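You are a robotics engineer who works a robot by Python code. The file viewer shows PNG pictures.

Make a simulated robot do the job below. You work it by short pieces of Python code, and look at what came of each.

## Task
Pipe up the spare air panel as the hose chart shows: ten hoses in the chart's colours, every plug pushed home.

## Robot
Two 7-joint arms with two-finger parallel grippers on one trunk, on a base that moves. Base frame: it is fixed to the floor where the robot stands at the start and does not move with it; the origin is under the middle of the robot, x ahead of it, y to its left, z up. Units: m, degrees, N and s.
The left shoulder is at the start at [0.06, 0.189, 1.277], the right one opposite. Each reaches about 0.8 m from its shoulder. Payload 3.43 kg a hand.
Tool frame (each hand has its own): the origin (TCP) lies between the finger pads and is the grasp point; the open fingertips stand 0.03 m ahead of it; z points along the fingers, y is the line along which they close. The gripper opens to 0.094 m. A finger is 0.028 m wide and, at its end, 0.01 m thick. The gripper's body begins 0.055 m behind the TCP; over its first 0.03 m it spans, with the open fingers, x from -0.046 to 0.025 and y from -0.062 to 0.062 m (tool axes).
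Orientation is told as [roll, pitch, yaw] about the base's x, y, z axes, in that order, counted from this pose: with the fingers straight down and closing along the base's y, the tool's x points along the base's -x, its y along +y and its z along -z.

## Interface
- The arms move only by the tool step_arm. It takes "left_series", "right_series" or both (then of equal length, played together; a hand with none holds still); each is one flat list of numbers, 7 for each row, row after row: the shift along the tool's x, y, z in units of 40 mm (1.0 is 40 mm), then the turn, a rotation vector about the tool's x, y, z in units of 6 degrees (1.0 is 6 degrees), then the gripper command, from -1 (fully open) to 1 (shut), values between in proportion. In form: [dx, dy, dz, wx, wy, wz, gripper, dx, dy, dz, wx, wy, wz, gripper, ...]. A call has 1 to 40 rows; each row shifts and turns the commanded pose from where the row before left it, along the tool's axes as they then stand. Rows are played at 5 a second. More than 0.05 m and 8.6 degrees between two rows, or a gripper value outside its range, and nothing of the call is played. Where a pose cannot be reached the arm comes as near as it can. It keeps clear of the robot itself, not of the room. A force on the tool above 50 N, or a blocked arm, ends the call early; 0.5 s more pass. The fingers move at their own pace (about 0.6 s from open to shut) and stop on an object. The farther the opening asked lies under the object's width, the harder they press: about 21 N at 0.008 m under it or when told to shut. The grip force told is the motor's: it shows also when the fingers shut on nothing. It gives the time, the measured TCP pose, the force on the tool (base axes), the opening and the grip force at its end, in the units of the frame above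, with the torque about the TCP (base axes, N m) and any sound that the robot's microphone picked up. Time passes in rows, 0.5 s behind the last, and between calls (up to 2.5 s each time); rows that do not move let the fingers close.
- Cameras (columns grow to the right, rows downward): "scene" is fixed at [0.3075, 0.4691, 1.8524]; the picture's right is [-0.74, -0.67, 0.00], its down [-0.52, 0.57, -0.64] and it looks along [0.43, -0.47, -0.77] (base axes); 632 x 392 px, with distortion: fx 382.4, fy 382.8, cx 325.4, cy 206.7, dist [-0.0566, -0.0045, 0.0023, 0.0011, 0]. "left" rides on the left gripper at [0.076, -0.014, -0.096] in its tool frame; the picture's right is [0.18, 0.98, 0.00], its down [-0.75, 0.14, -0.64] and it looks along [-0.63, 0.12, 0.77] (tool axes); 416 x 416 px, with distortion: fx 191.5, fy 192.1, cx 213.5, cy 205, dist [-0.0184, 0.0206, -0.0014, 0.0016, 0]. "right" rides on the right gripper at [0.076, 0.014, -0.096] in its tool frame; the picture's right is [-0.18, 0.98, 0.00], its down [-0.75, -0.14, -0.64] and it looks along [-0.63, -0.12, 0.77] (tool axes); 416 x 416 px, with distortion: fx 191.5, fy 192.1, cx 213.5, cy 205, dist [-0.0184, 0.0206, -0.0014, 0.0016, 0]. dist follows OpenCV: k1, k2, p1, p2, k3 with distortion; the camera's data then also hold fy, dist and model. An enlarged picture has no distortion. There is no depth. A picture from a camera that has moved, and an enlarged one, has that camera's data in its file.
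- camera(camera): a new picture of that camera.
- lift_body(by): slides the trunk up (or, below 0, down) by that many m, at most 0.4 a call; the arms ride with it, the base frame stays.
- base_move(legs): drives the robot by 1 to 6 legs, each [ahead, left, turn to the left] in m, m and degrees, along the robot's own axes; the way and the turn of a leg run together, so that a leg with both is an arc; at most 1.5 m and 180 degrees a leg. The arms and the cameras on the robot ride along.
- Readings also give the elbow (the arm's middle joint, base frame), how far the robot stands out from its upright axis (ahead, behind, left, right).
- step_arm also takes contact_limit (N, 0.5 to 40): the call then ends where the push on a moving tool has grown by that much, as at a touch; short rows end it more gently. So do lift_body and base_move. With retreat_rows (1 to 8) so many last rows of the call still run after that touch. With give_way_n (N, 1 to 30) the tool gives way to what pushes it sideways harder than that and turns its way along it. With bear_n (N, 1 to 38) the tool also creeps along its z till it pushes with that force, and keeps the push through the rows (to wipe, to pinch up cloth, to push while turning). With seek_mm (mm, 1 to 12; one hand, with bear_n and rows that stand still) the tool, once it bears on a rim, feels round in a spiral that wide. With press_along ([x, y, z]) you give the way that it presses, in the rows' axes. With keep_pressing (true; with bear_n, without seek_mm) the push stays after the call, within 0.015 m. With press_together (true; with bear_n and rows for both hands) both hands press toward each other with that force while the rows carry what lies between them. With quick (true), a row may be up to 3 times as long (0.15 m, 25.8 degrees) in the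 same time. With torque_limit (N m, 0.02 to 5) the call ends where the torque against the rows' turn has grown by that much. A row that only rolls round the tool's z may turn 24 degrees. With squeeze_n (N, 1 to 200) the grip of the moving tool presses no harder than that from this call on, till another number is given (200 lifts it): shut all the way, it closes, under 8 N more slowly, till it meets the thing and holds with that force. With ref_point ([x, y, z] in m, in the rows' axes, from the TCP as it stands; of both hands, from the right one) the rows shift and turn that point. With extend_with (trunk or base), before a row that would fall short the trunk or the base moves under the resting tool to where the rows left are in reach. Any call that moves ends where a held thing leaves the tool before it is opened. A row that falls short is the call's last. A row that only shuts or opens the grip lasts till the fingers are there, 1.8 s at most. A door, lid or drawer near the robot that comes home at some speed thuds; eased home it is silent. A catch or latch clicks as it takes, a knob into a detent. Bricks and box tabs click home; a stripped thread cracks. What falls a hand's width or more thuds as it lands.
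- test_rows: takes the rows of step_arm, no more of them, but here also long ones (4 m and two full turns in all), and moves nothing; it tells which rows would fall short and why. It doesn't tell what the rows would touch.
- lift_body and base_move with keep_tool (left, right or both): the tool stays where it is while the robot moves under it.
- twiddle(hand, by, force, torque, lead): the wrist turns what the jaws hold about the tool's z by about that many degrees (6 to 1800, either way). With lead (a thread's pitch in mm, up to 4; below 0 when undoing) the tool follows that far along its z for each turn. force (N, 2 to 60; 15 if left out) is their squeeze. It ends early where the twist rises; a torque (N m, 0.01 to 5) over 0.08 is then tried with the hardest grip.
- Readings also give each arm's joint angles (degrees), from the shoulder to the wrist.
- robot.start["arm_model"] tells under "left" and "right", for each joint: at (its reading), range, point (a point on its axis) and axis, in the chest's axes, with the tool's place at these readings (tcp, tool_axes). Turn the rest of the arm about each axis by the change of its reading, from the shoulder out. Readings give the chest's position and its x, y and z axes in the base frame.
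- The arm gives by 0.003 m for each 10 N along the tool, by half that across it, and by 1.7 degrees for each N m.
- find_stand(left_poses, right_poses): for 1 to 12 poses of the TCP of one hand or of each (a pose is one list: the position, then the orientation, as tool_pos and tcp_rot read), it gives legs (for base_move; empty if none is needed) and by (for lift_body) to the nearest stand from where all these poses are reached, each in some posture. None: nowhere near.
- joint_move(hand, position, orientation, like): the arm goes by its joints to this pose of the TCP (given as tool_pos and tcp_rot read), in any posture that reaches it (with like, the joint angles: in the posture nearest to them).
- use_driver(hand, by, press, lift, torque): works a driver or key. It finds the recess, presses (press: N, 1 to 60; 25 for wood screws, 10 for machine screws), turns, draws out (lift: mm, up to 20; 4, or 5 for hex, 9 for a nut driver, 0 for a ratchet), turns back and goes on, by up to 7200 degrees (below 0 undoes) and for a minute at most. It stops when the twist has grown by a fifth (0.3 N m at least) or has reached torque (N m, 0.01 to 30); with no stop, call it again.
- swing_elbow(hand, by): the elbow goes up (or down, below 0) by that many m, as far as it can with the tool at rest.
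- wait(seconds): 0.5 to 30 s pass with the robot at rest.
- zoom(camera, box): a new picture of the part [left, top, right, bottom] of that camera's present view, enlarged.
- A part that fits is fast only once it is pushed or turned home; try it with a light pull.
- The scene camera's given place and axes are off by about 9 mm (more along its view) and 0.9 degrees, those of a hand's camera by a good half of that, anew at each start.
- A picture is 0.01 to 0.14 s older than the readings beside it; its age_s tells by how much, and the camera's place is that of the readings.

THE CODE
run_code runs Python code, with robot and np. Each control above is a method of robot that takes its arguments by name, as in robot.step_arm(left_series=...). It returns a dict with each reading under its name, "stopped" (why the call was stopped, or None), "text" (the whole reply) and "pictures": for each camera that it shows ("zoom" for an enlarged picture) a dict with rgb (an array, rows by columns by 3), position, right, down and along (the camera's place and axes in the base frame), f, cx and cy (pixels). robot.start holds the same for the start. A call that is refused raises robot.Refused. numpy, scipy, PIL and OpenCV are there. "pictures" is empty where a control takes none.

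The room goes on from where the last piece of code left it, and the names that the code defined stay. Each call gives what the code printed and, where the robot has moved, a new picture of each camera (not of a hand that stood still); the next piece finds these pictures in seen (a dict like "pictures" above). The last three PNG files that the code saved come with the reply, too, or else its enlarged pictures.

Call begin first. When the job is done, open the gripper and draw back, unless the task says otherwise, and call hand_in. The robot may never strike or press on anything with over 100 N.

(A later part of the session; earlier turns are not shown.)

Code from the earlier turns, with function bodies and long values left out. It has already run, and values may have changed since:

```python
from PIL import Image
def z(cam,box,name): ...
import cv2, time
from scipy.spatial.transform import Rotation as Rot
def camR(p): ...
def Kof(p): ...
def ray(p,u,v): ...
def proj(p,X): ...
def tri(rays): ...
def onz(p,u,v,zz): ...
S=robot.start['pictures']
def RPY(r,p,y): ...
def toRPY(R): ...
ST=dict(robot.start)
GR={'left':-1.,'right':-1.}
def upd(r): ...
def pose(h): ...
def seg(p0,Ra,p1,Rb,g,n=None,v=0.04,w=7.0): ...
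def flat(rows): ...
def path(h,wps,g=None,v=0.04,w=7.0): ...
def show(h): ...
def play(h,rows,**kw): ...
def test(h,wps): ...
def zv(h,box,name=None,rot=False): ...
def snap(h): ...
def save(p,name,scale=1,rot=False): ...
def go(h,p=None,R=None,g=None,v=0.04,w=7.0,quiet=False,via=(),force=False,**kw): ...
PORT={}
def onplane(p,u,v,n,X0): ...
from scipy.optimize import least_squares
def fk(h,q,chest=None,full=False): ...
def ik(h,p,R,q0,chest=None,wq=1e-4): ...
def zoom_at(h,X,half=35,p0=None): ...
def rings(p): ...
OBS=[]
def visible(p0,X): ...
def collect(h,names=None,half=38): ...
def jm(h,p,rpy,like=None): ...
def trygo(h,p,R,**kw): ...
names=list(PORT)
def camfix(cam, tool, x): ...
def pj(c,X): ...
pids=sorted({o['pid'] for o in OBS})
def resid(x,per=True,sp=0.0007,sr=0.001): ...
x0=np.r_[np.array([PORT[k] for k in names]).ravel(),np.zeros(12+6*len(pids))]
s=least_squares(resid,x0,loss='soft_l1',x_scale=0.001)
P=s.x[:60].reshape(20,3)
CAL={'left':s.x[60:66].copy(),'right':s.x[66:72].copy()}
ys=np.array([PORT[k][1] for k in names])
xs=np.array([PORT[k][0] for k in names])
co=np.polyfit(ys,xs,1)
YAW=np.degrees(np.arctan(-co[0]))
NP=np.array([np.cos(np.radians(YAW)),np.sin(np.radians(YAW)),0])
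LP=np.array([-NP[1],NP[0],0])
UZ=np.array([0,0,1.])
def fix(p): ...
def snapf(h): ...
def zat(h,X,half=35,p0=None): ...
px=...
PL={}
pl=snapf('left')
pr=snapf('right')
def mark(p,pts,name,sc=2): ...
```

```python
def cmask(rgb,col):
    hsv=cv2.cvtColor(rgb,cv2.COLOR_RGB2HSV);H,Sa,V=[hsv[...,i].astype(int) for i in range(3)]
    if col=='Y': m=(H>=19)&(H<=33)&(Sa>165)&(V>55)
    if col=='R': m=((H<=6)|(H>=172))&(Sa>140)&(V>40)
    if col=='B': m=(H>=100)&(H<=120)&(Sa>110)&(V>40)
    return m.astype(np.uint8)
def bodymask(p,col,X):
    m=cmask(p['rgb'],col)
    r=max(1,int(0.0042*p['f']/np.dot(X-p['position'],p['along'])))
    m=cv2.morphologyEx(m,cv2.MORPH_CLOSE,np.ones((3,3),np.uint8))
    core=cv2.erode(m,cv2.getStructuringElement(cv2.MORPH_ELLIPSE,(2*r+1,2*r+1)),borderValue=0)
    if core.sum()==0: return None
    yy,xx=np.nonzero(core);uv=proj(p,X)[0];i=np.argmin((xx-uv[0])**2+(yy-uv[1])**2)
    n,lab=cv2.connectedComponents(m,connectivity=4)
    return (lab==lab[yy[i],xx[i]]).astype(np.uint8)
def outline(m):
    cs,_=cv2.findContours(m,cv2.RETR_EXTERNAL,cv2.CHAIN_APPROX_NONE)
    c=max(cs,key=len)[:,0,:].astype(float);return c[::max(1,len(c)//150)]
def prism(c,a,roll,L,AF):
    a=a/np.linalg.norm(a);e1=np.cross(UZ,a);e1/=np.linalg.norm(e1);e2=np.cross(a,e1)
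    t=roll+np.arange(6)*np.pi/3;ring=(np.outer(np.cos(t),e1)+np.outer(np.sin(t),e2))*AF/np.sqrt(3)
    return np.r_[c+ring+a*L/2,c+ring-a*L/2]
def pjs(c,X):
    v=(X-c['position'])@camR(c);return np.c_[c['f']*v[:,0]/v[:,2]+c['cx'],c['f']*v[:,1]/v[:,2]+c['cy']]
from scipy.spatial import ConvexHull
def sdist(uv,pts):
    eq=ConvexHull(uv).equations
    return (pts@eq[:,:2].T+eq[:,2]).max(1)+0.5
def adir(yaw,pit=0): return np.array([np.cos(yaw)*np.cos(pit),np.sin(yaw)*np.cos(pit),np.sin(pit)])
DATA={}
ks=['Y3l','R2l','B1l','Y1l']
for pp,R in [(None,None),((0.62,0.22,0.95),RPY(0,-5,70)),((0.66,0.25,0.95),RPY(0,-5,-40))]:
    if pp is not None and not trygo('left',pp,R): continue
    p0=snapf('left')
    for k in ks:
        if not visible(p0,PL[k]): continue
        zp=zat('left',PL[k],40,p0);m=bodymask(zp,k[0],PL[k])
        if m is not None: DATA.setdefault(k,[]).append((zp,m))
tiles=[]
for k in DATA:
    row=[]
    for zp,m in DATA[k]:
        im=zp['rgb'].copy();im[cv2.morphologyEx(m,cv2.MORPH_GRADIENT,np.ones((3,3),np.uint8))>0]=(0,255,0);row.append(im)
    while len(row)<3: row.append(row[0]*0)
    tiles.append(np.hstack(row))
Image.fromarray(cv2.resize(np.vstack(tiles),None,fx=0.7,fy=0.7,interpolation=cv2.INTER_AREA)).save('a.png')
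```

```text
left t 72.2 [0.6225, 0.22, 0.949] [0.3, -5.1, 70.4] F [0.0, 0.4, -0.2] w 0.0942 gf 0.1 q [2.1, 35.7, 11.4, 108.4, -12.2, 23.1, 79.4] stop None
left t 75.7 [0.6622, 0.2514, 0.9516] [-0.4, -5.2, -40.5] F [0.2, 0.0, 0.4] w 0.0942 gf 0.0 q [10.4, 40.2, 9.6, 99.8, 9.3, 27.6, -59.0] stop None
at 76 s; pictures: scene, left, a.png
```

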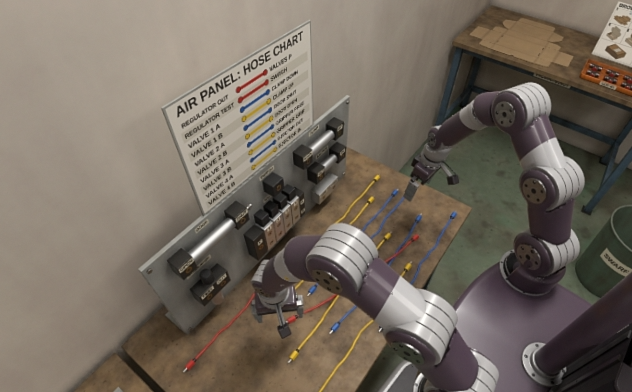

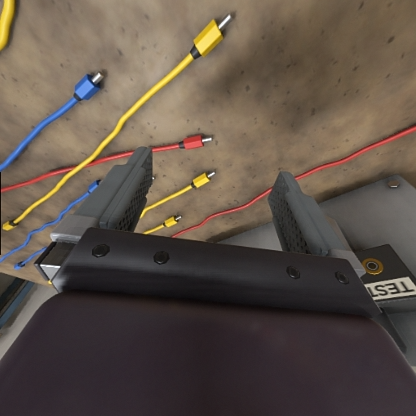

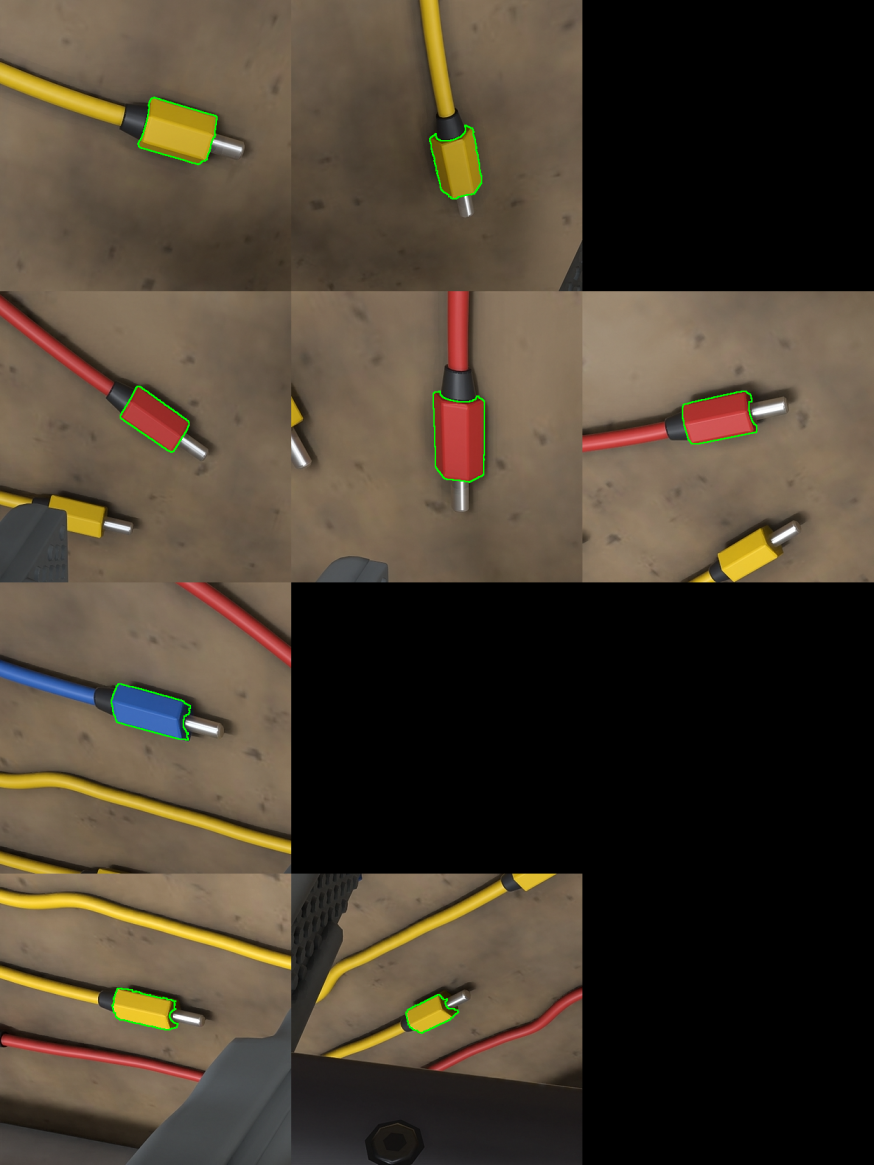

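```python
def asym(d): return np.where(d>0,d,np.tanh(d/1.5)*1.5*0.6+0.02*d)
for k,yaw0 in(('R2l',75),('Y3l',95)):
    def f(x):
        V=prism(x[:3],adir(x[3]),x[4],x[5],x[6])
        return np.concatenate([asym(sdist(pjs(zp,V),outline(m))) for zp,m in DATA[k]])
    s2=least_squares(f,np.r_[PL[k],np.radians(yaw0),0,0.027,0.016],x_scale=[.001,.001,.001,.05,.05,.001,.001])
    def f(x):
        V=prism(x[:3],adir(x[3]),x[4],x[5],x[6])
        return np.concatenate([sdist(pjs(zp,V),outline(m)) for zp,m in DATA[k]])
    s1=least_squares(f,np.r_[PL[k],np.radians(yaw0),0,0.027,0.016],x_scale=[.001,.001,.001,.05,.05,.001,.001])
    s2=least_squares(lambda x:asym(f(x)),s1.x,x_scale=[.001,.001,.001,.05,.05,.001,.001])
    print(k,s2.x,np.degrees(s2.x[3:5]),np.std(s2.fun))
    tl=[]
    for zp,m in DATA[k]:
        im=cv2.resize(zp['rgb'],None,fx=2,fy=2,interpolation=cv2.INTER_CUBIC)
        x=s2.x
        for u,v in pjs(zp,prism(x[:3],adir(x[3]),x[4],x[5],x[6])): cv2.circle(im,(int(2*u+1),int(2*v+1)),2,(0,255,0),-1)
        for d in np.arange(0.010,0.020,0.002):
            u,v=pjs(zp,np.array([x[:3]+adir(x[3])*(x[5]/2+d)]))[0];cv2.circle(im,(int(2*u+1),int(2*v+1)),1,(255,0,255),-1)
        u,v=(pjs(zp,np.array([x[:3]]))[0]*2).astype(int);u=min(max(u,220),612);v=min(max(v,220),612)
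        tl.append(im[v-220:v+220,u-220:u+220])
    Image.fromarray(np.hstack(tl)).save('a.png' if k=='R2l' else 'b.png')
```

```text
R2l [ 0.6751  0.207   0.8047  1.2741 -0.0956  0.0254  0.0139] [72.9985 -5.4747] 0.5418695329708455
Y3l [0.5962 0.2788 0.8027 1.6897 0.3489 0.0248 0.0152] [96.8137 19.9883] 0.5572639412464025
at 76 s; pictures: a.png, b.png
```

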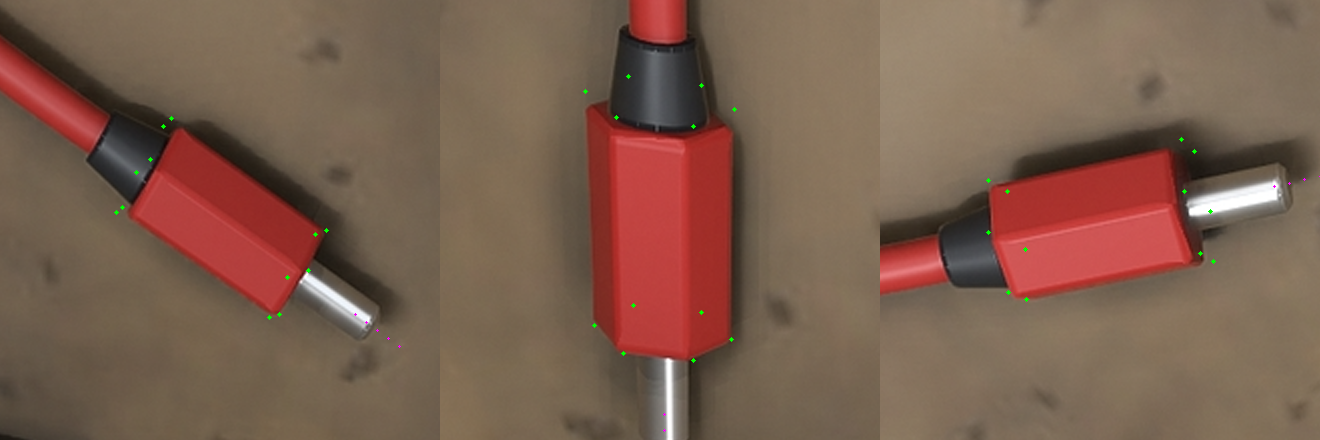

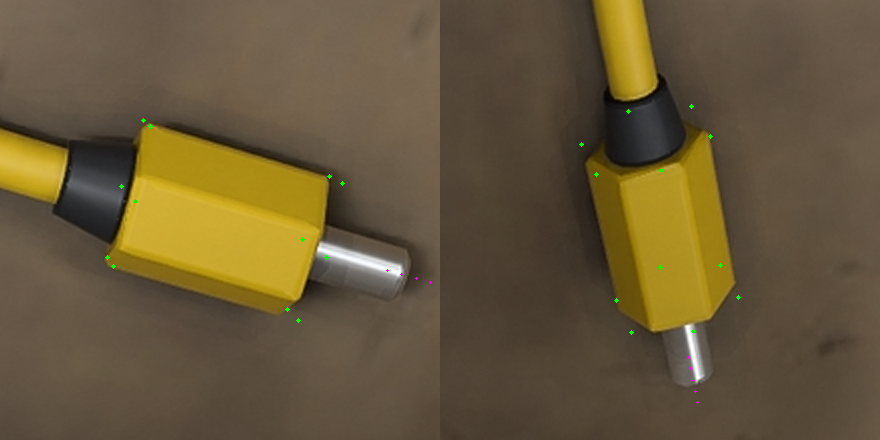

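```python
TH=np.linspace(0,2*np.pi,72,endpoint=False);DIRS=np.c_[np.cos(TH),np.sin(TH)]
def supp(uv): return (uv@DIRS.T).max(0)
def msupp(m):
    yy,xx=np.nonzero(m);P_=np.c_[xx,yy].astype(float);P_=P_[ConvexHull(P_).vertices]
    return supp(P_)+0.3
def prismc(c,a,roll,L,AF,ch=0.0006):
    return np.r_[prism(c,a,roll,L,AF-2*ch),prism(c,a,roll,L-2*ch,AF)]
for k,yaw0 in(('R2l',75),('Y3l',95)):
    hs=[msupp(m) for zp,m in DATA[k]];n=len(hs)
    def f(x):
        out=[]
        for i,(zp,m) in enumerate(DATA[k]):
            V=prismc(x[:3]+x[7+3*i:10+3*i],adir(x[3]),x[4],x[5],x[6])
            out.append(supp(pjs(zp,V))-hs[i])
        return np.r_[np.concatenate(out)/3,x[7:]/0.0007]
    s2=least_squares(f,np.r_[PL[k],np.radians(yaw0),0,0.025,0.014,np.zeros(3*n)],x_scale=[.001,.001,.001,.05,.05,.001,.001]+[.001]*3*n)
    print(k,s2.x,np.degrees(s2.x[3:5]),np.std(s2.fun)*3)
    tl=[];x=s2.x
    for i,(zp,m) in enumerate(DATA[k]):
        im=cv2.resize(zp['rgb'],None,fx=2,fy=2,interpolation=cv2.INTER_CUBIC);c=x[:3]+x[7+3*i:10+3*i]
        for u,v in pjs(zp,prism(c,adir(x[3]),x[4],x[5],x[6])): cv2.circle(im,(int(2*u+1),int(2*v+1)),2,(0,255,0),-1)
        for d in np.arange(0.010,0.020,0.002):
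            u,v=pjs(zp,np.array([c+adir(x[3])*(x[5]/2+d)]))[0];cv2.circle(im,(int(2*u+1),int(2*v+1)),1,(255,0,255),-1)
        u,v=(pjs(zp,np.array([c]))[0]*2).astype(int);u=min(max(u,220),612);v=min(max(v,220),612)
        tl.append(im[v-220:v+220,u-220:u+220])
    Image.fromarray(np.hstack(tl)).save('a.png' if k=='R2l' else 'b.png')
```

```text
R2l [ 0.6745  0.2074  0.8068  1.271   0.0057  0.0237  0.014  -0.0004  0.0004 -0.      0.0005  0.     -0.     -0.0001 -0.0004  0.0001] [72.8225  0.3279] 0.818718201917125
Y3l [ 0.5959  0.2779  0.8055  1.6905 -0.0055  0.0239  0.0139 -0.0002 -0.0003  0.0002  0.0002  0.0003 -0.0002] [96.8573 -0.3126] 1.2288838791897296
at 76 s; pictures: a.png, b.png
```

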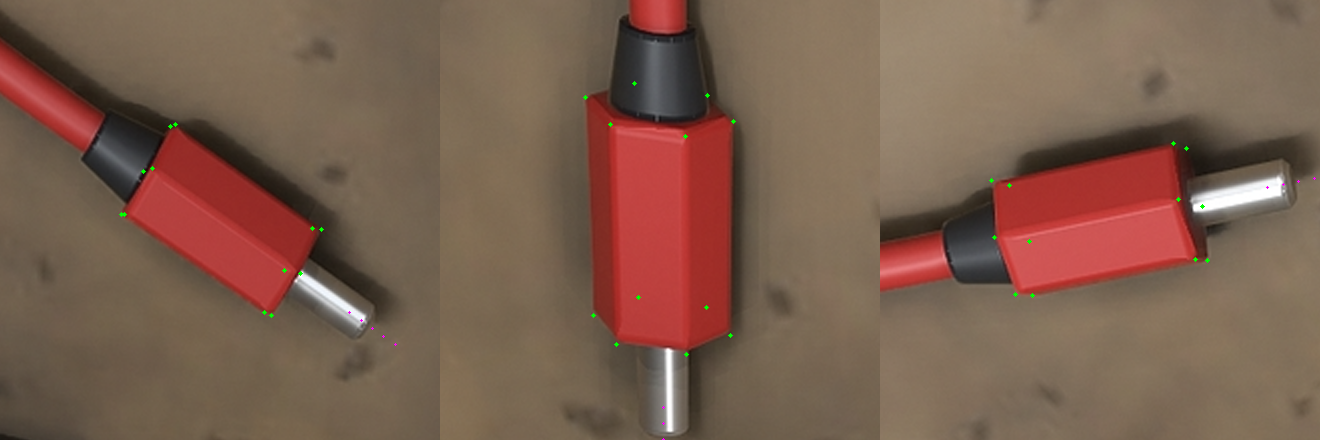

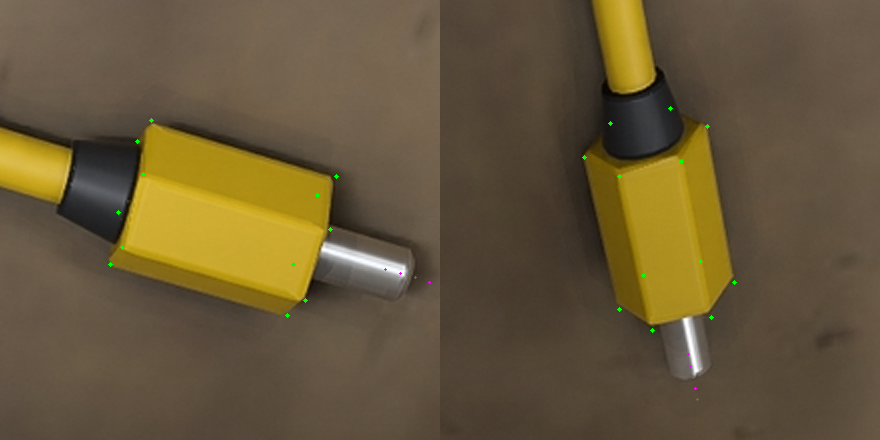

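```python
LB,AF,STEM=0.024,0.014,0.013
PYAW={k:(95. if k[-1]=='l' else -85.) for k in PL};PYAW['R2l']=73.;PYAW['R2r']=-100.
PL['Y3l']=np.array([0.5959,0.2779,0.807]);PL['R2l']=np.array([0.6745,0.2074,0.807])
def overlay(zp,m,c,a,roll,name=None):
    im=zp['rgb'].copy()
    if m is not None: im[cv2.morphologyEx(m,cv2.MORPH_GRADIENT,np.ones((2,2),np.uint8))>0]=(255,255,255)
    for u,v in pjs(zp,prism(c,a,roll,LB,AF)): cv2.circle(im,(int(round(u)),int(round(v))),1,(0,255,0),-1)
    u,v=pjs(zp,np.array([c+a*(LB/2+STEM)]))[0];cv2.circle(im,(int(round(u)),int(round(v))),2,(255,0,255),-1)
    if name: Image.fromarray(im).save(name)
    return im
def locate(h,k,half=40,p0=None):
    p0=p0 or snapf(h)
    zp=zat(h,PL[k],half,p0);m=bodymask(zp,k[0],PL[k])
    if m is None: return None,zp['rgb']
    hs=msupp(m)
    yy,xx=np.nonzero(m);c0=onz(zp,xx.mean(),yy.mean(),0.807)
    f=lambda x:supp(pjs(zp,prismc(np.r_[x[:2],0.807],adir(x[2]),0,LB,AF)))-hs
    s=least_squares(f,np.r_[c0[:2],np.radians(PYAW[k])],x_scale=[.001,.001,.05],loss='soft_l1')
    e=np.sqrt(np.mean(s.fun**2));c=np.r_[s.x[:2],0.807]
    print(k,c,round(np.degrees(s.x[2]),1),'rms',round(e,2),'moved',((c-PL[k])*1000).round(1))
    if e<3.5: PL[k]=c;PYAW[k]=np.degrees(s.x[2])
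    return e,overlay(zp,m,c,adir(s.x[2]),0)
ALPHA=25.
def grasp_pose(k,alpha=None,margin=0.002,hgt=0.001):
    al=ALPHA if alpha is None else alpha
    R=RPY(0,-al,PYAW[k]);a=adir(np.radians(PYAW[k]))
    corner=PL[k]+a*(LB/2-margin-0.028*np.cos(np.radians(al)));corner[2]=0.800+hgt
    return corner-R@np.array([0.014,0,0.03]),R
def gw(w): return 1-2*w/0.094
p0=snapf('right');ims=[]
for k in ['Y3r','R2r','B3r','B2r','B1r','Y2r','Y1r','R1r']:
    ims.append(locate('right',k,40,p0)[1])
Image.fromarray(cv2.resize(np.vstack([np.hstack(ims[:4]),np.hstack(ims[4:])]),None,fx=.7,fy=.7,interpolation=cv2.INTER_AREA)).save('a.png')
for h,k in(('left','Y3l'),('right','Y3r')):
    p,R=grasp_pose(k);print(p,test(h,[(p+UZ*0.10,R),(p,R)]))
```

```text
Y3r [ 0.6417 -0.2199  0.807 ] -90.0 rms 1.17 moved [-8.9 -2.5 -1. ]
R2r [ 0.5679 -0.2788  0.807 ] -97.2 rms 1.05 moved [-8.4 -5.3 -1. ]
B3r [ 0.6049 -0.3565  0.807 ] -80.6 rms 1.29 moved [-8.4 -8.6 -1. ]
B2r [ 0.7081 -0.472   0.807 ] -82.6 rms 3.13 moved [-8.1 -7.6 -1. ]
B1r [ 0.7382 -0.4005  0.807 ] -86.1 rms 2.27 moved [-7.6 -3.5 -1. ]
Y2r [ 0.7838 -0.3127  0.807 ] -83.9 rms 0.79 moved [ -3.4 -11.7  -1. ]
Y1r [ 0.8354 -0.4177  0.807 ] -87.8 rms 2.15 moved [  1.  -19.1  -1. ]
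R1r [ 0.8369 -0.0094  0.807 ] -84.5 rms 1.75 moved [-2.1 -0.2 -1. ]
[0.5972 0.2626 0.8341] every row is in reach
[ 0.6417 -0.2045  0.8341] every row is in reach
at 76 s; pictures: scene, a.png
```

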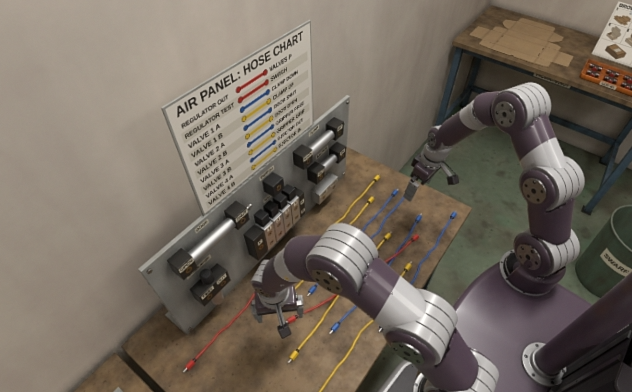

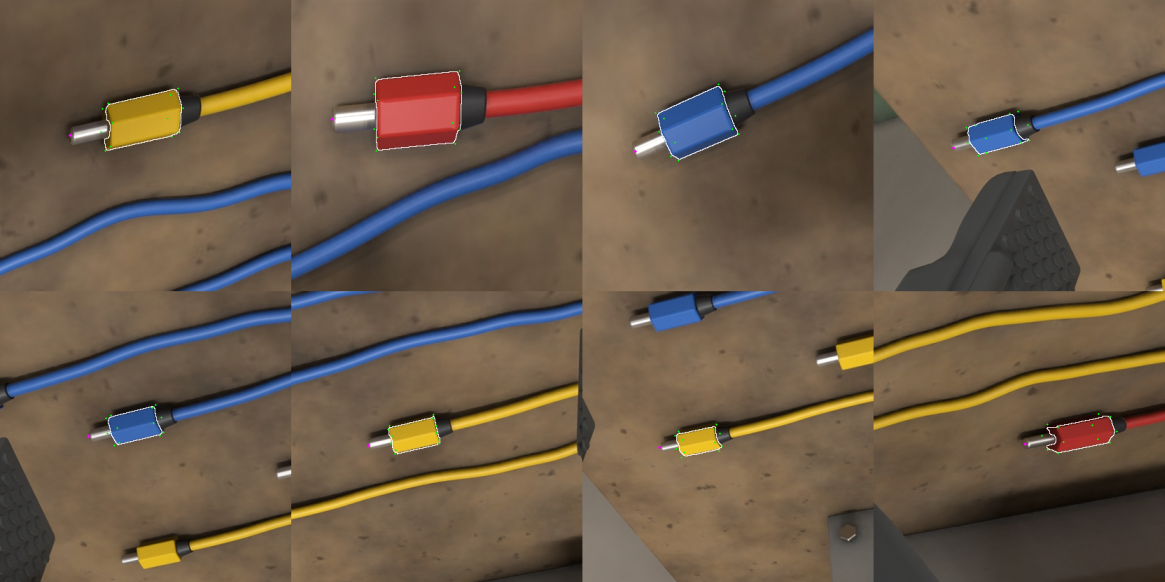

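```python
def settle(h,p,R,tol=0.0012,n=2,**kw):
    for i in range(n):
        pp,RR=pose(h)
        if np.linalg.norm(pp-p)<tol and np.degrees(Rot.from_matrix(RR.T@R).magnitude())<0.5: break
        go(h,p,R,quiet=True,**kw)
ims=[]
for h,k in(('left','Y3l'),('right','Y3r')):
    p,R=grasp_pose(k)
    go(h,p+UZ*0.04,R,g=gw(0.032),via=[(p+UZ*0.10,R)])
    e,im=locate(h,k,40);ims.append(im)
Image.fromarray(np.hstack(ims)).save('a.png')
```

```text
left t 80.6 [0.5965, 0.2606, 0.873] [-0.2, -25.1, 95.7] F [0.4, 0.5, 0.3] w 0.0318 gf 0.0 q [-2.3, 27.9, 57.8, 73.7, -48.7, 34.1, 141.9] stop None
Y3l [0.5945 0.2755 0.807 ] 97.2 rms 6.6 moved [-1.4 -2.4  0. ]
right t 84.0 [0.6397, -0.2043, 0.8716] [-0.1, -25.2, -90.0] F [0.1, -0.1, 0.2] w 0.0321 gf 0.1 q [-10.3, 36.9, 46.0, 71.6, -42.6, 38.3, 137.1] stop None
Y3r [ 0.6412 -0.2202  0.807 ] -89.7 rms 9.14 moved [-0.5 -0.3  0. ]
at 84 s; pictures: scene, right, left, a.png
```

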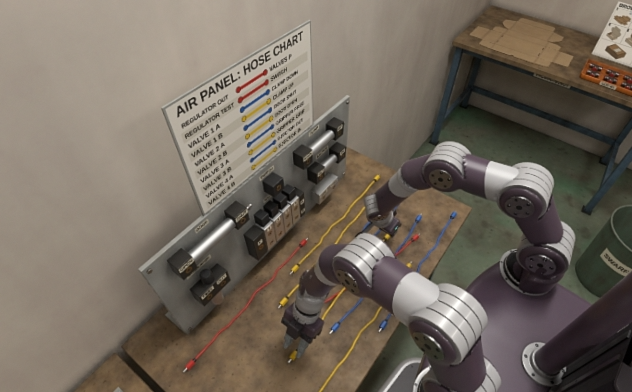

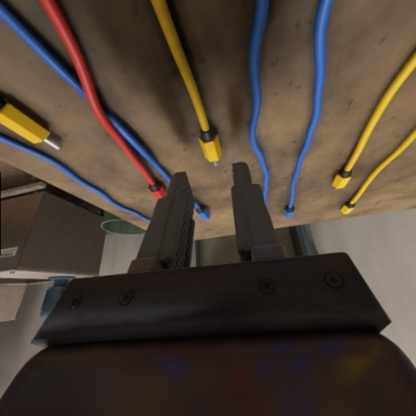

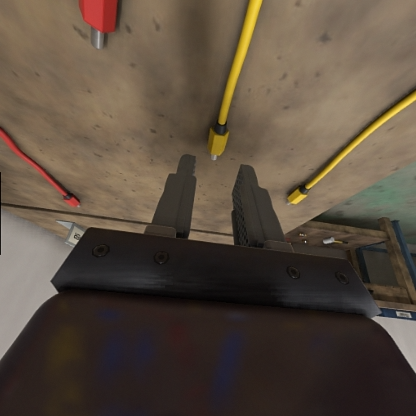

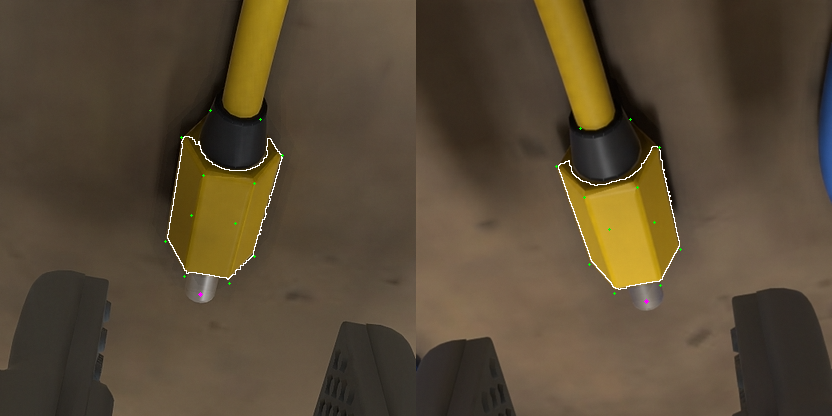

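```python
def locate(h,k,half=40,p0=None,lim=3.5):
    p0=p0 or snapf(h)
    zp=zat(h,PL[k],half,p0);m=bodymask(zp,k[0],PL[k])
    if m is None: return 99,zp['rgb']
    hs=msupp(m)
    yy,xx=np.nonzero(m);c0=onz(zp,xx.mean(),yy.mean(),0.807)
    a0=adir(np.radians(PYAW[k]));use=np.ones(len(DIRS),bool)
    vd=c0-zp['position'];vd/=np.linalg.norm(vd)
    if vd@a0>0.25:
        uv=pjs(zp,np.array([c0,c0-a0*0.01]));b=uv[1]-uv[0];b/=np.linalg.norm(b);use=DIRS@b<0.35
    f=lambda x:(supp(pjs(zp,prismc(np.r_[x[:2],0.807],adir(x[2]),0,LB,AF)))-hs)[use]
    s=least_squares(f,np.r_[c0[:2],np.radians(PYAW[k])],x_scale=[.001,.001,.05],loss='soft_l1')
    e=np.sqrt(np.mean(s.fun**2));c=np.r_[s.x[:2],0.807]
    print(k,c,round(np.degrees(s.x[2]),1),'rms',round(e,2),'moved',((c-PL[k])*1000).round(1))
    if e<lim: PL[k]=c;PYAW[k]=np.degrees(s.x[2])
    return e,overlay(zp,m,c,adir(s.x[2]),0)
ims=[];im2=[]
for h,k in(('left','Y3l'),('right','Y3r')):
    e,im=locate(h,k,40);ims.append(im)
    p,R=pose(h);zp=zat(h,p+R@[0,0,0.02],50);im=zp['rgb'].copy();w=ST[h+'_width']
    im=np.clip(im.astype(float)*1.8,0,255).astype(np.uint8)
    for sx in(-1,1):
        for sy in(-1,1):
            for zz in (0.03,0.02,0.01,0.0):
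                u,v=pjs(zp,np.array([p+R@[sx*0.014,sy*w/2,zz]]))[0];cv2.circle(im,(int(round(u)),int(round(v))),2,(0,255,0) if sx>0 else (255,0,0),-1)
    im2.append(im)
Image.fromarray(np.vstack([np.hstack(ims),np.hstack(im2)])).save('a.png')
```

```text
Y3l [0.5948 0.2768 0.807 ] 96.7 rms 0.85 moved [-1.1 -1.1  0. ]
Y3r [ 0.6413 -0.2193  0.807 ] -89.4 rms 0.96 moved [-0.4  0.6  0. ]
at 84 s; pictures: a.png
```

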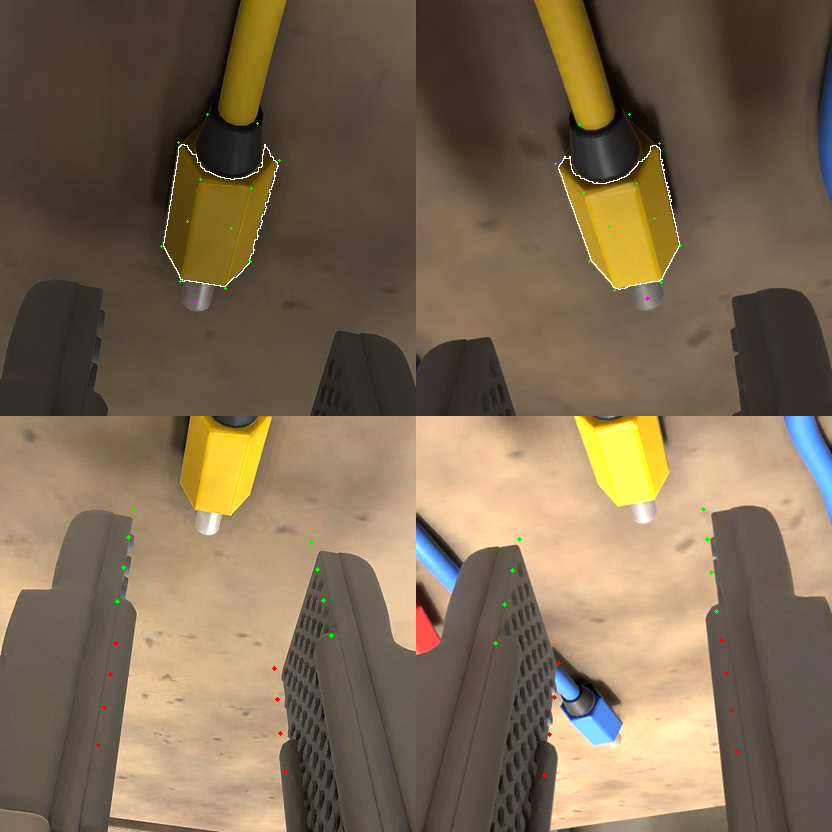

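```python
h,k='left','Y3l'
p,R=grasp_pose(k);print(p)
go(h,p+UZ*0.006,R,v=0.02);settle(h,p+UZ*0.006,R);show(h)
r=go(h,p-UZ*0.004,R,v=0.001,contact_limit=3);print(r['text'][:400])
pp,RR=pose(h);print('corner',pp+RR@[0.014,0,0.03])
```

```text
[0.5965 0.2616 0.8341]
left t 84.9 [0.5966, 0.2617, 0.8403] [0.2, -25.1, 96.5] F [0.1, 0.3, 0.8] w 0.0318 gf 0.0 q [-2.2, 32.7, 58.7, 69.5, -49.8, 33.3, 144.2] stop None
left t 84.9 [0.5966, 0.2617, 0.8403] [0.2, -25.1, 96.5] F [0.1, 0.3, 0.8] w 0.0318 gf 0.0 q [-2.2, 32.7, 58.7, 69.5, -49.8, 33.3, 144.2] stop None
STOPPED stopped in row 11 (left hand): the force on the tool changed by as much as was asked; the commanded pose now lies on the row's line, as far along as the tool got
left t 87.5 [0.5962, 0.2626, 0.8331] [0.1, -25.1, 96.4] F [1.4, 0.5, -0.6] w 0.0318 gf 0.0 q [-2.0, 33.8, 59.1, 68.4, -50.4, 33.0, 144.7] stop stopped in row 11 (left hand): the force on the tool changed by as much as was asked; the commanded pose now lies on the row's line, as far along as the tool got
time: 87.5
left_tool_pos: [0.5962, 0.2626, 0.8331]
left_tcp_rot: [0.1, -25.1, 96.4]
left_force: [1.4, 0.5, -0.6]
left_wrist_torque: [-0.03, -0.02, 0.0]
left_width: 0.0318
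left_gripper_force: 0.0
left_joint angles: [-2.0, 33.8, 59.1, 68.4, -50.4, 33.0, 144.7]
left_elbow: [0.4863, 0.1834, 1.2669]
right_tool_pos: [0.6394, -0.2042, 0.8719]
right_tcp_rot: [0.0, -25.1, -89.7]
right_force: [0.1, 0.3, 0.6
corner [0.5961 0.2626 0.8   ]
at 87 s; pictures: scene, left
```

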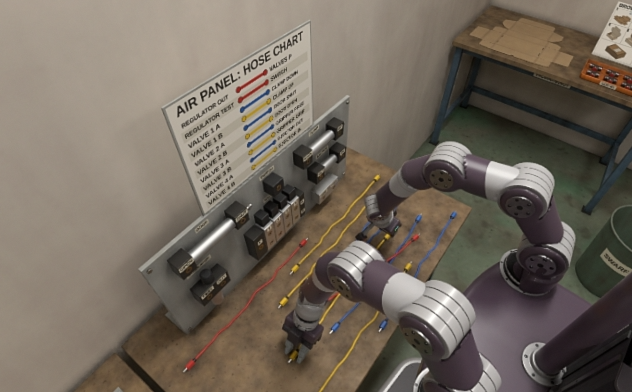

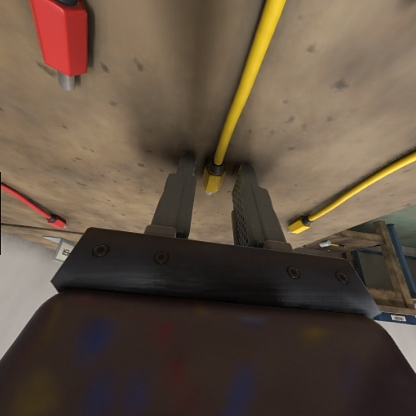

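```python
e,im1=locate(h,k,35)
def hold(h,g,n=4,**kw): return play(h,[[0,0,0,0,0,0,g]]*n,**kw)
def tview(h,half=35,off=(0,0,0.03),gain=1.5):
    p,R=pose(h);zp=zat(h,p+R@np.array(off),half)
    return zp,np.clip(zp['rgb'].astype(float)*gain,0,255).astype(np.uint8)
r=hold(h,1,5);show(h)
zp,im2=tview(h)
Image.fromarray(np.hstack([im1,im2])).save('a.png')
b=z('scene',[270,325,320,375],'b.png')
```

```text
Y3l [0.5957 0.2764 0.807 ] 96.8 rms 1.44 moved [ 0.9 -0.4  0. ]
left t 88.8 [0.5964, 0.2622, 0.8332] [0.0, -25.0, 96.4] F [-1.0, 0.5, -0.5] w 0.0145 gf 21.0 q [-2.1, 33.9, 59.0, 68.4, -50.2, 33.0, 144.6] stop None
b.png (389, 632, 3) {'position': array([0.3075, 0.4691, 1.8524]), 'right': array([-0.7419, -0.6705,  0.    ]), 'down': array([-0.5161,  0.5711, -0.6384]), 'along': array([ 0.428 , -0.4737, -0.7697]), 'f': 2907.2, 'cx': 550.1, 'cy': -901.7, 'age_s': 0.092}
at 89 s; pictures: scene, left, a.png, b.png
```

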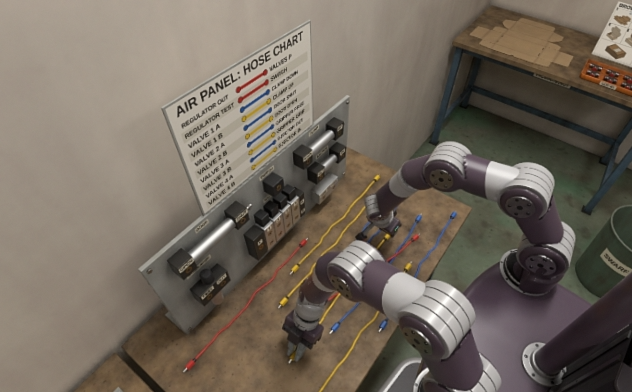

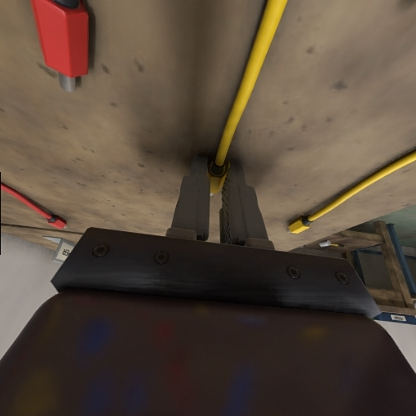

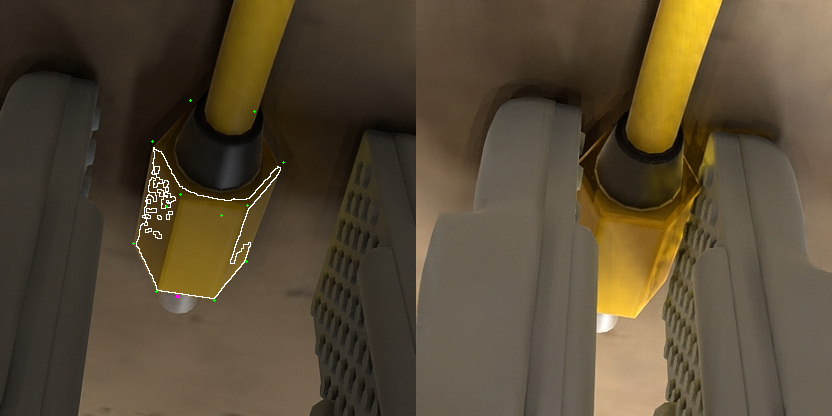

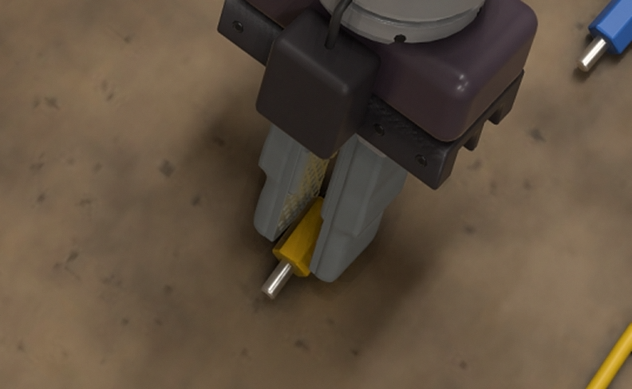

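```python
INH={}
def record(h,k):
    p,R=pose(h);c=R.T@(PL[k]-p);c[1]=0;a=R.T@adir(np.radians(PYAW[k]));a[1]=0;a/=np.linalg.norm(a)
    INH[h]=dict(k=k,c=c,a=a);print('in hand',h,c,a)
record('left','Y3l')
h,k='right','Y3r'
p,R=grasp_pose(k)
go(h,p+UZ*0.004,R,v=0.02);settle(h,p+UZ*0.004,R);show(h)
r=go(h,p-UZ*0.004,R,v=0.001,contact_limit=3)
pp,RR=pose(h);print('corner',pp+RR@[0.014,0,0.03])
e,im1=locate(h,k,35)
r=hold(h,1,5);show(h);record(h,k)
def both(wl,wr,v=0.03,w=6.0,check=True,**kw):
    # wl, wr: equally long lists of waypoints (p,R); None keeps
    pl,Rl=pose('left');pr,Rr=pose('right');L=[];Rw=[]
    for (p1,R1),(p2,R2) in zip(wl,wr):
        p1=pl if p1 is None else np.array(p1,float);R1=Rl if R1 is None else R1
        p2=pr if p2 is None else np.array(p2,float);R2=Rr if R2 is None else R2
        n=max(len(seg(pl,Rl,p1,R1,0,v=v,w=w)),len(seg(pr,Rr,p2,R2,0,v=v,w=w)))
        L+=seg(pl,Rl,p1,R1,GR['left'],n=n);Rw+=seg(pr,Rr,p2,R2,GR['right'],n=n)
        pl,Rl,pr,Rr=p1,R1,p2,R2
    for i in range(0,len(L),40):
        if check:
            t=robot.test_rows(left_series=flat(L[i:i+40]),right_series=flat(Rw[i:i+40]))['text']
            if 'every row is in reach' not in t: raise RuntimeError(t)
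        r=upd(robot.step_arm(left_series=flat(L[i:i+40]),right_series=flat(Rw[i:i+40]),**kw))
        if r['stopped']: print('STOPPED',r['stopped']);break
    show('left');show('right');return r
pl,Rl=pose('left');pr,Rr=pose('right')
both([(pl+[0,-0.002,0.02],None),(pl+[0,-0.03,0.10],None)],[(pr+[0,0.002,0.02],None),(pr+[0,0.03,0.10],None)],v=0.015)
Image.fromarray(np.hstack([im1,tview('left')[1],tview('right')[1]])).save('a.png')
```

```text
in hand left [-0.0018  0.      0.0298] [-0.9063  0.      0.4226]
right t 89.7 [0.6424, -0.2052, 0.8395] [0.0, -25.2, -90.0] F [0.0, -0.1, 0.0] w 0.0321 gf 0.1 q [-10.1, 42.6, 46.7, 67.2, -44.4, 36.8, 139.1] stop None
right t 90.8 [0.6399, -0.205, 0.8377] [-0.3, -25.3, -89.5] F [-0.7, -0.4, 0.1] w 0.0321 gf 0.1 q [-10.1, 42.7, 46.9, 67.1, -44.8, 36.5, 139.2] stop None
STOPPED stopped in row 7 (right hand): the force on the tool changed by as much as was asked; the commanded pose now lies on the row's line, as far along as the tool got
right t 92.7 [0.6411, -0.2022, 0.8339] [-0.2, -25.3, -89.5] F [0.3, -0.5, 0.3] w 0.0321 gf 0.1 q [-10.4, 43.5, 47.0, 66.5, -44.8, 36.5, 139.5] stop stopped in row 7 (right hand): the force on the tool changed by as much as was asked; the commanded pose now lies on the row's line, as far along as the tool got
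corner [ 0.641  -0.2024  0.8008]
Y3r [ 0.6405 -0.2202  0.807 ] -89.2 rms 1.19 moved [-0.8 -0.8  0. ]
right t 94.2 [0.6413, -0.2027, 0.834] [-0.3, -25.3, -89.5] F [0.5, 0.5, 0.6] w 0.0149 gf 20.9 q [-10.4, 43.5, 46.9, 66.5, -44.8, 36.5, 139.4] stop None
in hand right [-0.0042  0.      0.0319] [-0.9041  0.      0.4273]
left t 96.3 [0.5974, 0.2332, 0.9324] [0.1, -25.0, 96.3] F [0.1, 0.1, -0.3] w 0.0145 gf 20.8 q [-6.7, 18.3, 53.7, 80.5, -39.4, 40.6, 136.4] stop None
right t 96.3 [0.6415, -0.1734, 0.933] [-0.2, -25.2, -89.3] F [0.9, 0.1, 0.3] w 0.0149 gf 20.8 q [-14.4, 29.2, 43.0, 75.6, -36.0, 44.7, 132.5] stop None
at 96 s; pictures: scene, right, left, a.png
```

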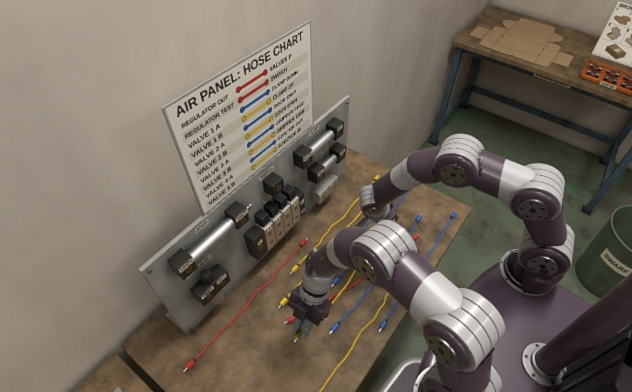

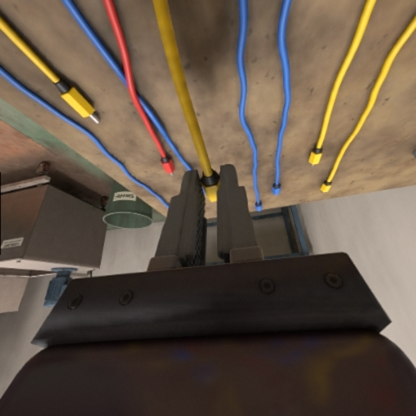

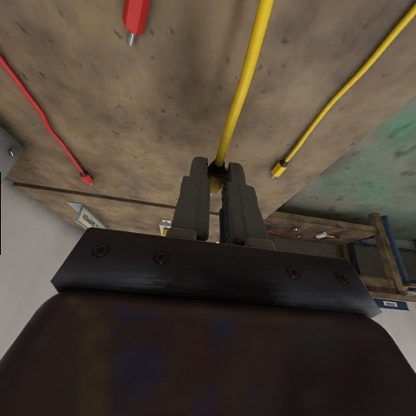

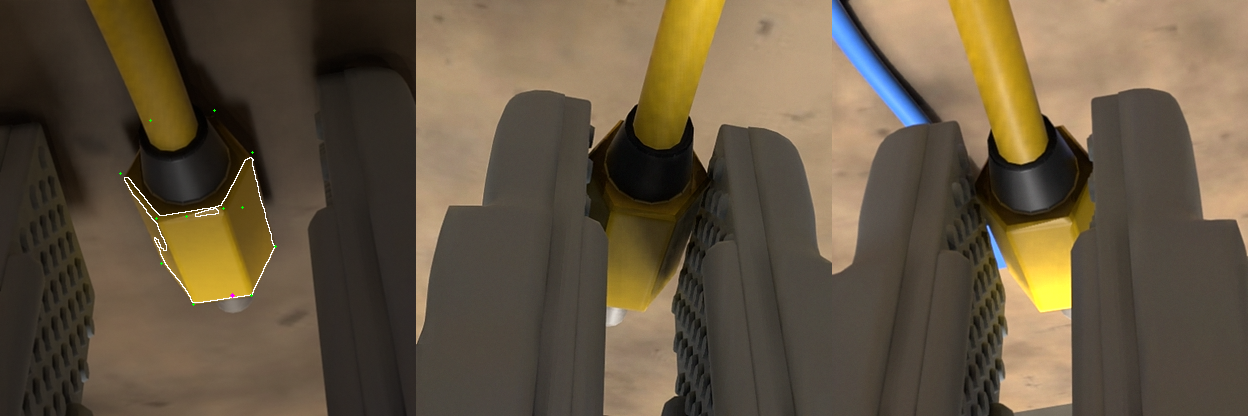

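```python
def tip_t(h): return INH[h]['c']+INH[h]['a']*(LB/2+STEM)
def ins_R(h,dyaw=0,dpitch=0):
    a=INH[h]['a'];al=np.degrees(np.arctan2(a[2],-a[0]))
    return RPY(0,-al-dpitch,YAW+dyaw)
def ins_pose(h,port,d,dl=0,dz=0,dyaw=0):
    R=ins_R(h,dyaw);return PORT[port]-NP*d+LP*dl+UZ*dz-R@tip_t(h),R
def tip_rel(h,port):
    p,R=pose(h);t=p+R@tip_t(h)-PORT[port];return np.array([t@NP,t@LP,t[2]])*1000
L1=ins_pose('left','3B',0.12,0.04,0.07);R1=ins_pose('right','GRIP',0.12,-0.03,0.11)
print(L1[0],R1[0])
both([((0.62,0.17,1.0),RPY(0,-25,60)),L1],[((0.66,-0.19,1.0),RPY(0,-25,-50)),R1])
Image.fromarray(np.hstack([tview('left')[1],tview('right')[1]])).save('a.png')
```

```text
[0.7022 0.0452 1.0062] [ 0.723  -0.2088  1.009 ]
left t 100.2 [0.7013, 0.0435, 1.0047] [0.0, -25.3, 5.5] F [-0.4, 0.1, 0.9] w 0.0151 gf 21.2 q [-22.2, 21.4, 34.5, 86.3, -37.9, 18.7, 61.9] stop None
right t 100.2 [0.7224, -0.2119, 1.0091] [0.2, -25.6, 5.3] F [0.5, -0.6, -0.5] w 0.0149 gf 20.9 q [4.6, 34.0, 6.9, 106.6, 32.3, 8.5, -40.9] stop None
at 100 s; pictures: scene, right, left, a.png
```

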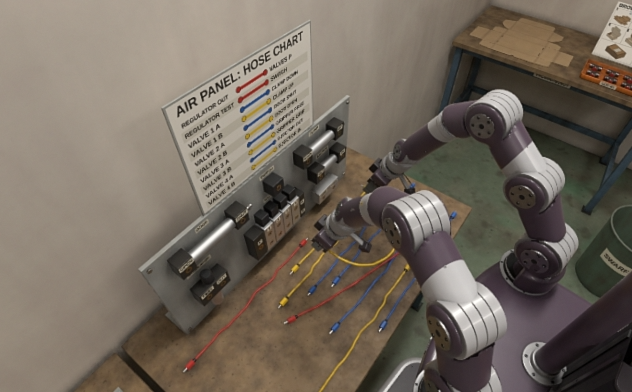

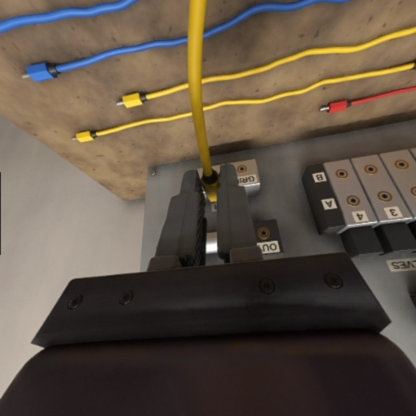

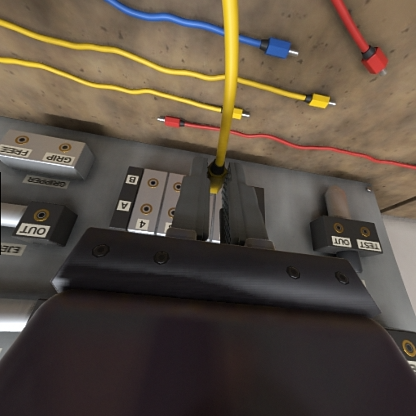

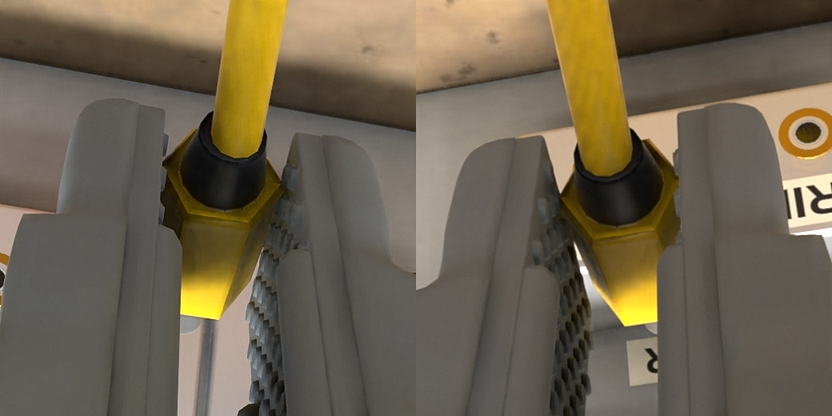

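```python
def inh_world(h):
    p,R=pose(h);return p+R@INH[h]['c'],R@INH[h]['a']
def draw_plug(im,zp,c,a,roll=0,sc=1):
    V=(pjs(zp,prism(c,a,roll,LB,AF))+0.5)*sc-0.5
    for u,v in V: cv2.circle(im,(int(round(u)),int(round(v))),2,(0,255,0),-1)
    e1=np.cross(UZ,a);e1/=np.linalg.norm(e1);e2=np.cross(a,e1);t=np.linspace(0,2*np.pi,20)
    for u,v in (pjs(zp,c+a*(LB/2+STEM)+0.003*(np.outer(np.cos(t),e1)+np.outer(np.sin(t),e2)))+.5)*sc-.5: cv2.circle(im,(int(round(u)),int(round(v))),1,(255,0,255),-1)
    return im
def inh_view(h):
    zp,im=tview(h,35);return draw_plug(im,zp,*inh_world(h))
Image.fromarray(np.hstack([inh_view('left'),inh_view('right')])).save('a.png')
# scene calibration
so=[];sp=snap('scene')
def szoom(X,half=33,cam=None):
    u,v=proj(cam or sp,X)[0];return zv('scene',[float(u-half*1.6),float(v-half),float(u+half*1.6),float(v+half)])
def rings2(p):
    hsv=cv2.cvtColor(p['rgb'],cv2.COLOR_RGB2HSV)
    m=((hsv[...,0]>=10)&(hsv[...,0]<=30)&(hsv[...,1]>140)&(hsv[...,2]>45)).astype(np.uint8)
    m=cv2.morphologyEx(m,cv2.MORPH_CLOSE,np.ones((3,3),np.uint8))
    cs,hi=cv2.findContours(m,cv2.RETR_CCOMP,cv2.CHAIN_APPROX_NONE);out=[]
    for c,hh in zip(cs,hi[0]):
        if hh[3]!=-1 or hh[2]==-1 or len(c)<40: continue
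        (x,y),(a,b),an=cv2.fitEllipse(c)
        if 12<min(a,b) and max(a,b)<50: out.append((x,y,a,b))
    return out
for k in PORT:
    zp=szoom(PORT[k]);pr_=proj(zp,PORT[k])[0];rs=rings2(zp)
    if rs:
        b=min(rs,key=lambda r:np.hypot(r[0]-pr_[0],r[1]-pr_[1]));print(k,(np.array(b[:2])-pr_).round(1));so.append((k,zp,np.array(b[:2])))
```

```text
P [ 2.8 -5.9]
1B [ -8.5 -56.2]
1A [ 1.2 -4. ]
2B [-0.3 -4. ]
2A [-0.1 -3.1]
3B [-1.5 -3.4]
3A [-1.4 -2.5]
4B [-2.9 -2.3]
4A [-2.7 -1.3]
ROUT [  9.2 -11. ]
TEST [ 11.5 -13. ]
SHUT [ 6.  -2.9]
GRIP [ -23.4 -120.1]
FREE [-84.1 -59. ]
EOUT [-6.5  1.9]
DOWN [-5.1  4. ]
OPEN [ 17.2 -10.1]
SWITCH [-0.2  1.5]
EIN [-9.6  3.5]
UP [  4.2 144.6]
at 100 s; pictures: a.png
```

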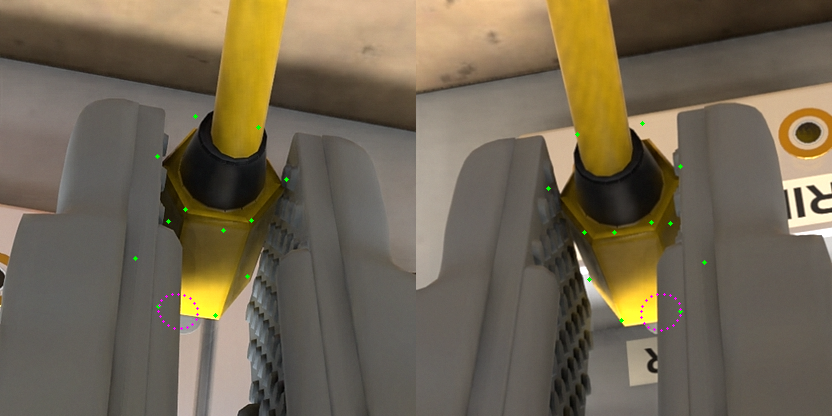

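```python
so2=[o for o in so if np.linalg.norm(o[2]-proj(o[1],PORT[o[0]])[0])<30]
I3=(np.zeros(3),np.eye(3))
ss=least_squares(lambda x:np.r_[np.concatenate([pjs(camfix(zp,I3,x),PORT[k][None])[0]-uv for k,zp,uv in so2])/0.4,x[:3]/0.01],np.zeros(6),x_scale=0.01,loss='soft_l1')
print(ss.x,np.std(ss.fun)*0.4);SCAL=ss.x
def sfix(p): return camfix(p,I3,SCAL)
spf=sfix(sp)
def sview(X,half=33): return sfix(szoom(np.array(X),half,spf))
def cam_err(h,ks=None,half=38,verbose=True):
    # true camera place minus reported, from the rings in view
    p0=snapf(h);rs=[];done=set()
    cand=[k for k in (ks or PORT) if visible(p0,PORT[k])]
    cand.sort(key=lambda k:np.linalg.norm(PORT[k]-p0['position']))
    for k in cand:
        if k in done: continue
        if len(done)>=5: break
        zp=zat(h,PORT[k],half,p0)
        for (x,y,aa,bb,res) in rings(zp):
            ds={kk:np.linalg.norm(pjs(zp,XX[None])[0]-[x,y]) for kk,XX in PORT.items()};kk=min(ds,key=ds.get)
            if ds[kk]<max(aa,bb)*0.6 and kk not in done: done.add(kk);rs.append((kk,zp,np.array([x,y])))
    if not rs: return np.zeros(3),0
    f=lambda d:np.r_[np.concatenate([pjs(zp,(PORT[k]-d)[None])[0]-uv for k,zp,uv in rs])/1.5,d/0.0008]
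    s=least_squares(f,np.zeros(3),x_scale=.001)
    if verbose: print('cam err (n,l,z) mm',(np.array([s.x@NP,s.x@LP,s.x[2]])*1000).round(1),[r[0] for r in rs])
    return s.x,len(rs)
h='left';port='3B'
p,R=ins_pose(h,port,0.006)
go(h,p,R,via=[ins_pose(h,port,0.04,0,0.01)],v=0.02);settle(h,p,R);print(tip_rel(h,port))
cam_err(h)
Image.fromarray(inh_view(h)).save('a.png')
zp=sview(PORT[port]);Image.fromarray(draw_plug(cv2.resize(zp['rgb'],None,fx=1.5,fy=1.5),zp,*inh_world(h),sc=1.5)).save('b.png')
```

```text
[-0.0113  0.0125  0.0182 -0.0002 -0.0002 -0.0044] 0.24170048021928503
left t 102.3 [0.8199, 0.0163, 0.9371] [0.0, -24.8, 5.1] F [0.0, 1.0, -0.2] w 0.0151 gf 21.7 q [-20.0, 56.6, 17.4, 56.4, -22.1, 28.5, 42.7] stop None
[-5.6481 -0.027   0.7633]
cam err (n,l,z) mm [ 0.5  0.2 -0.3] ['4B', '1B', 'P']
at 102 s; pictures: scene, left, a.png, b.png
```

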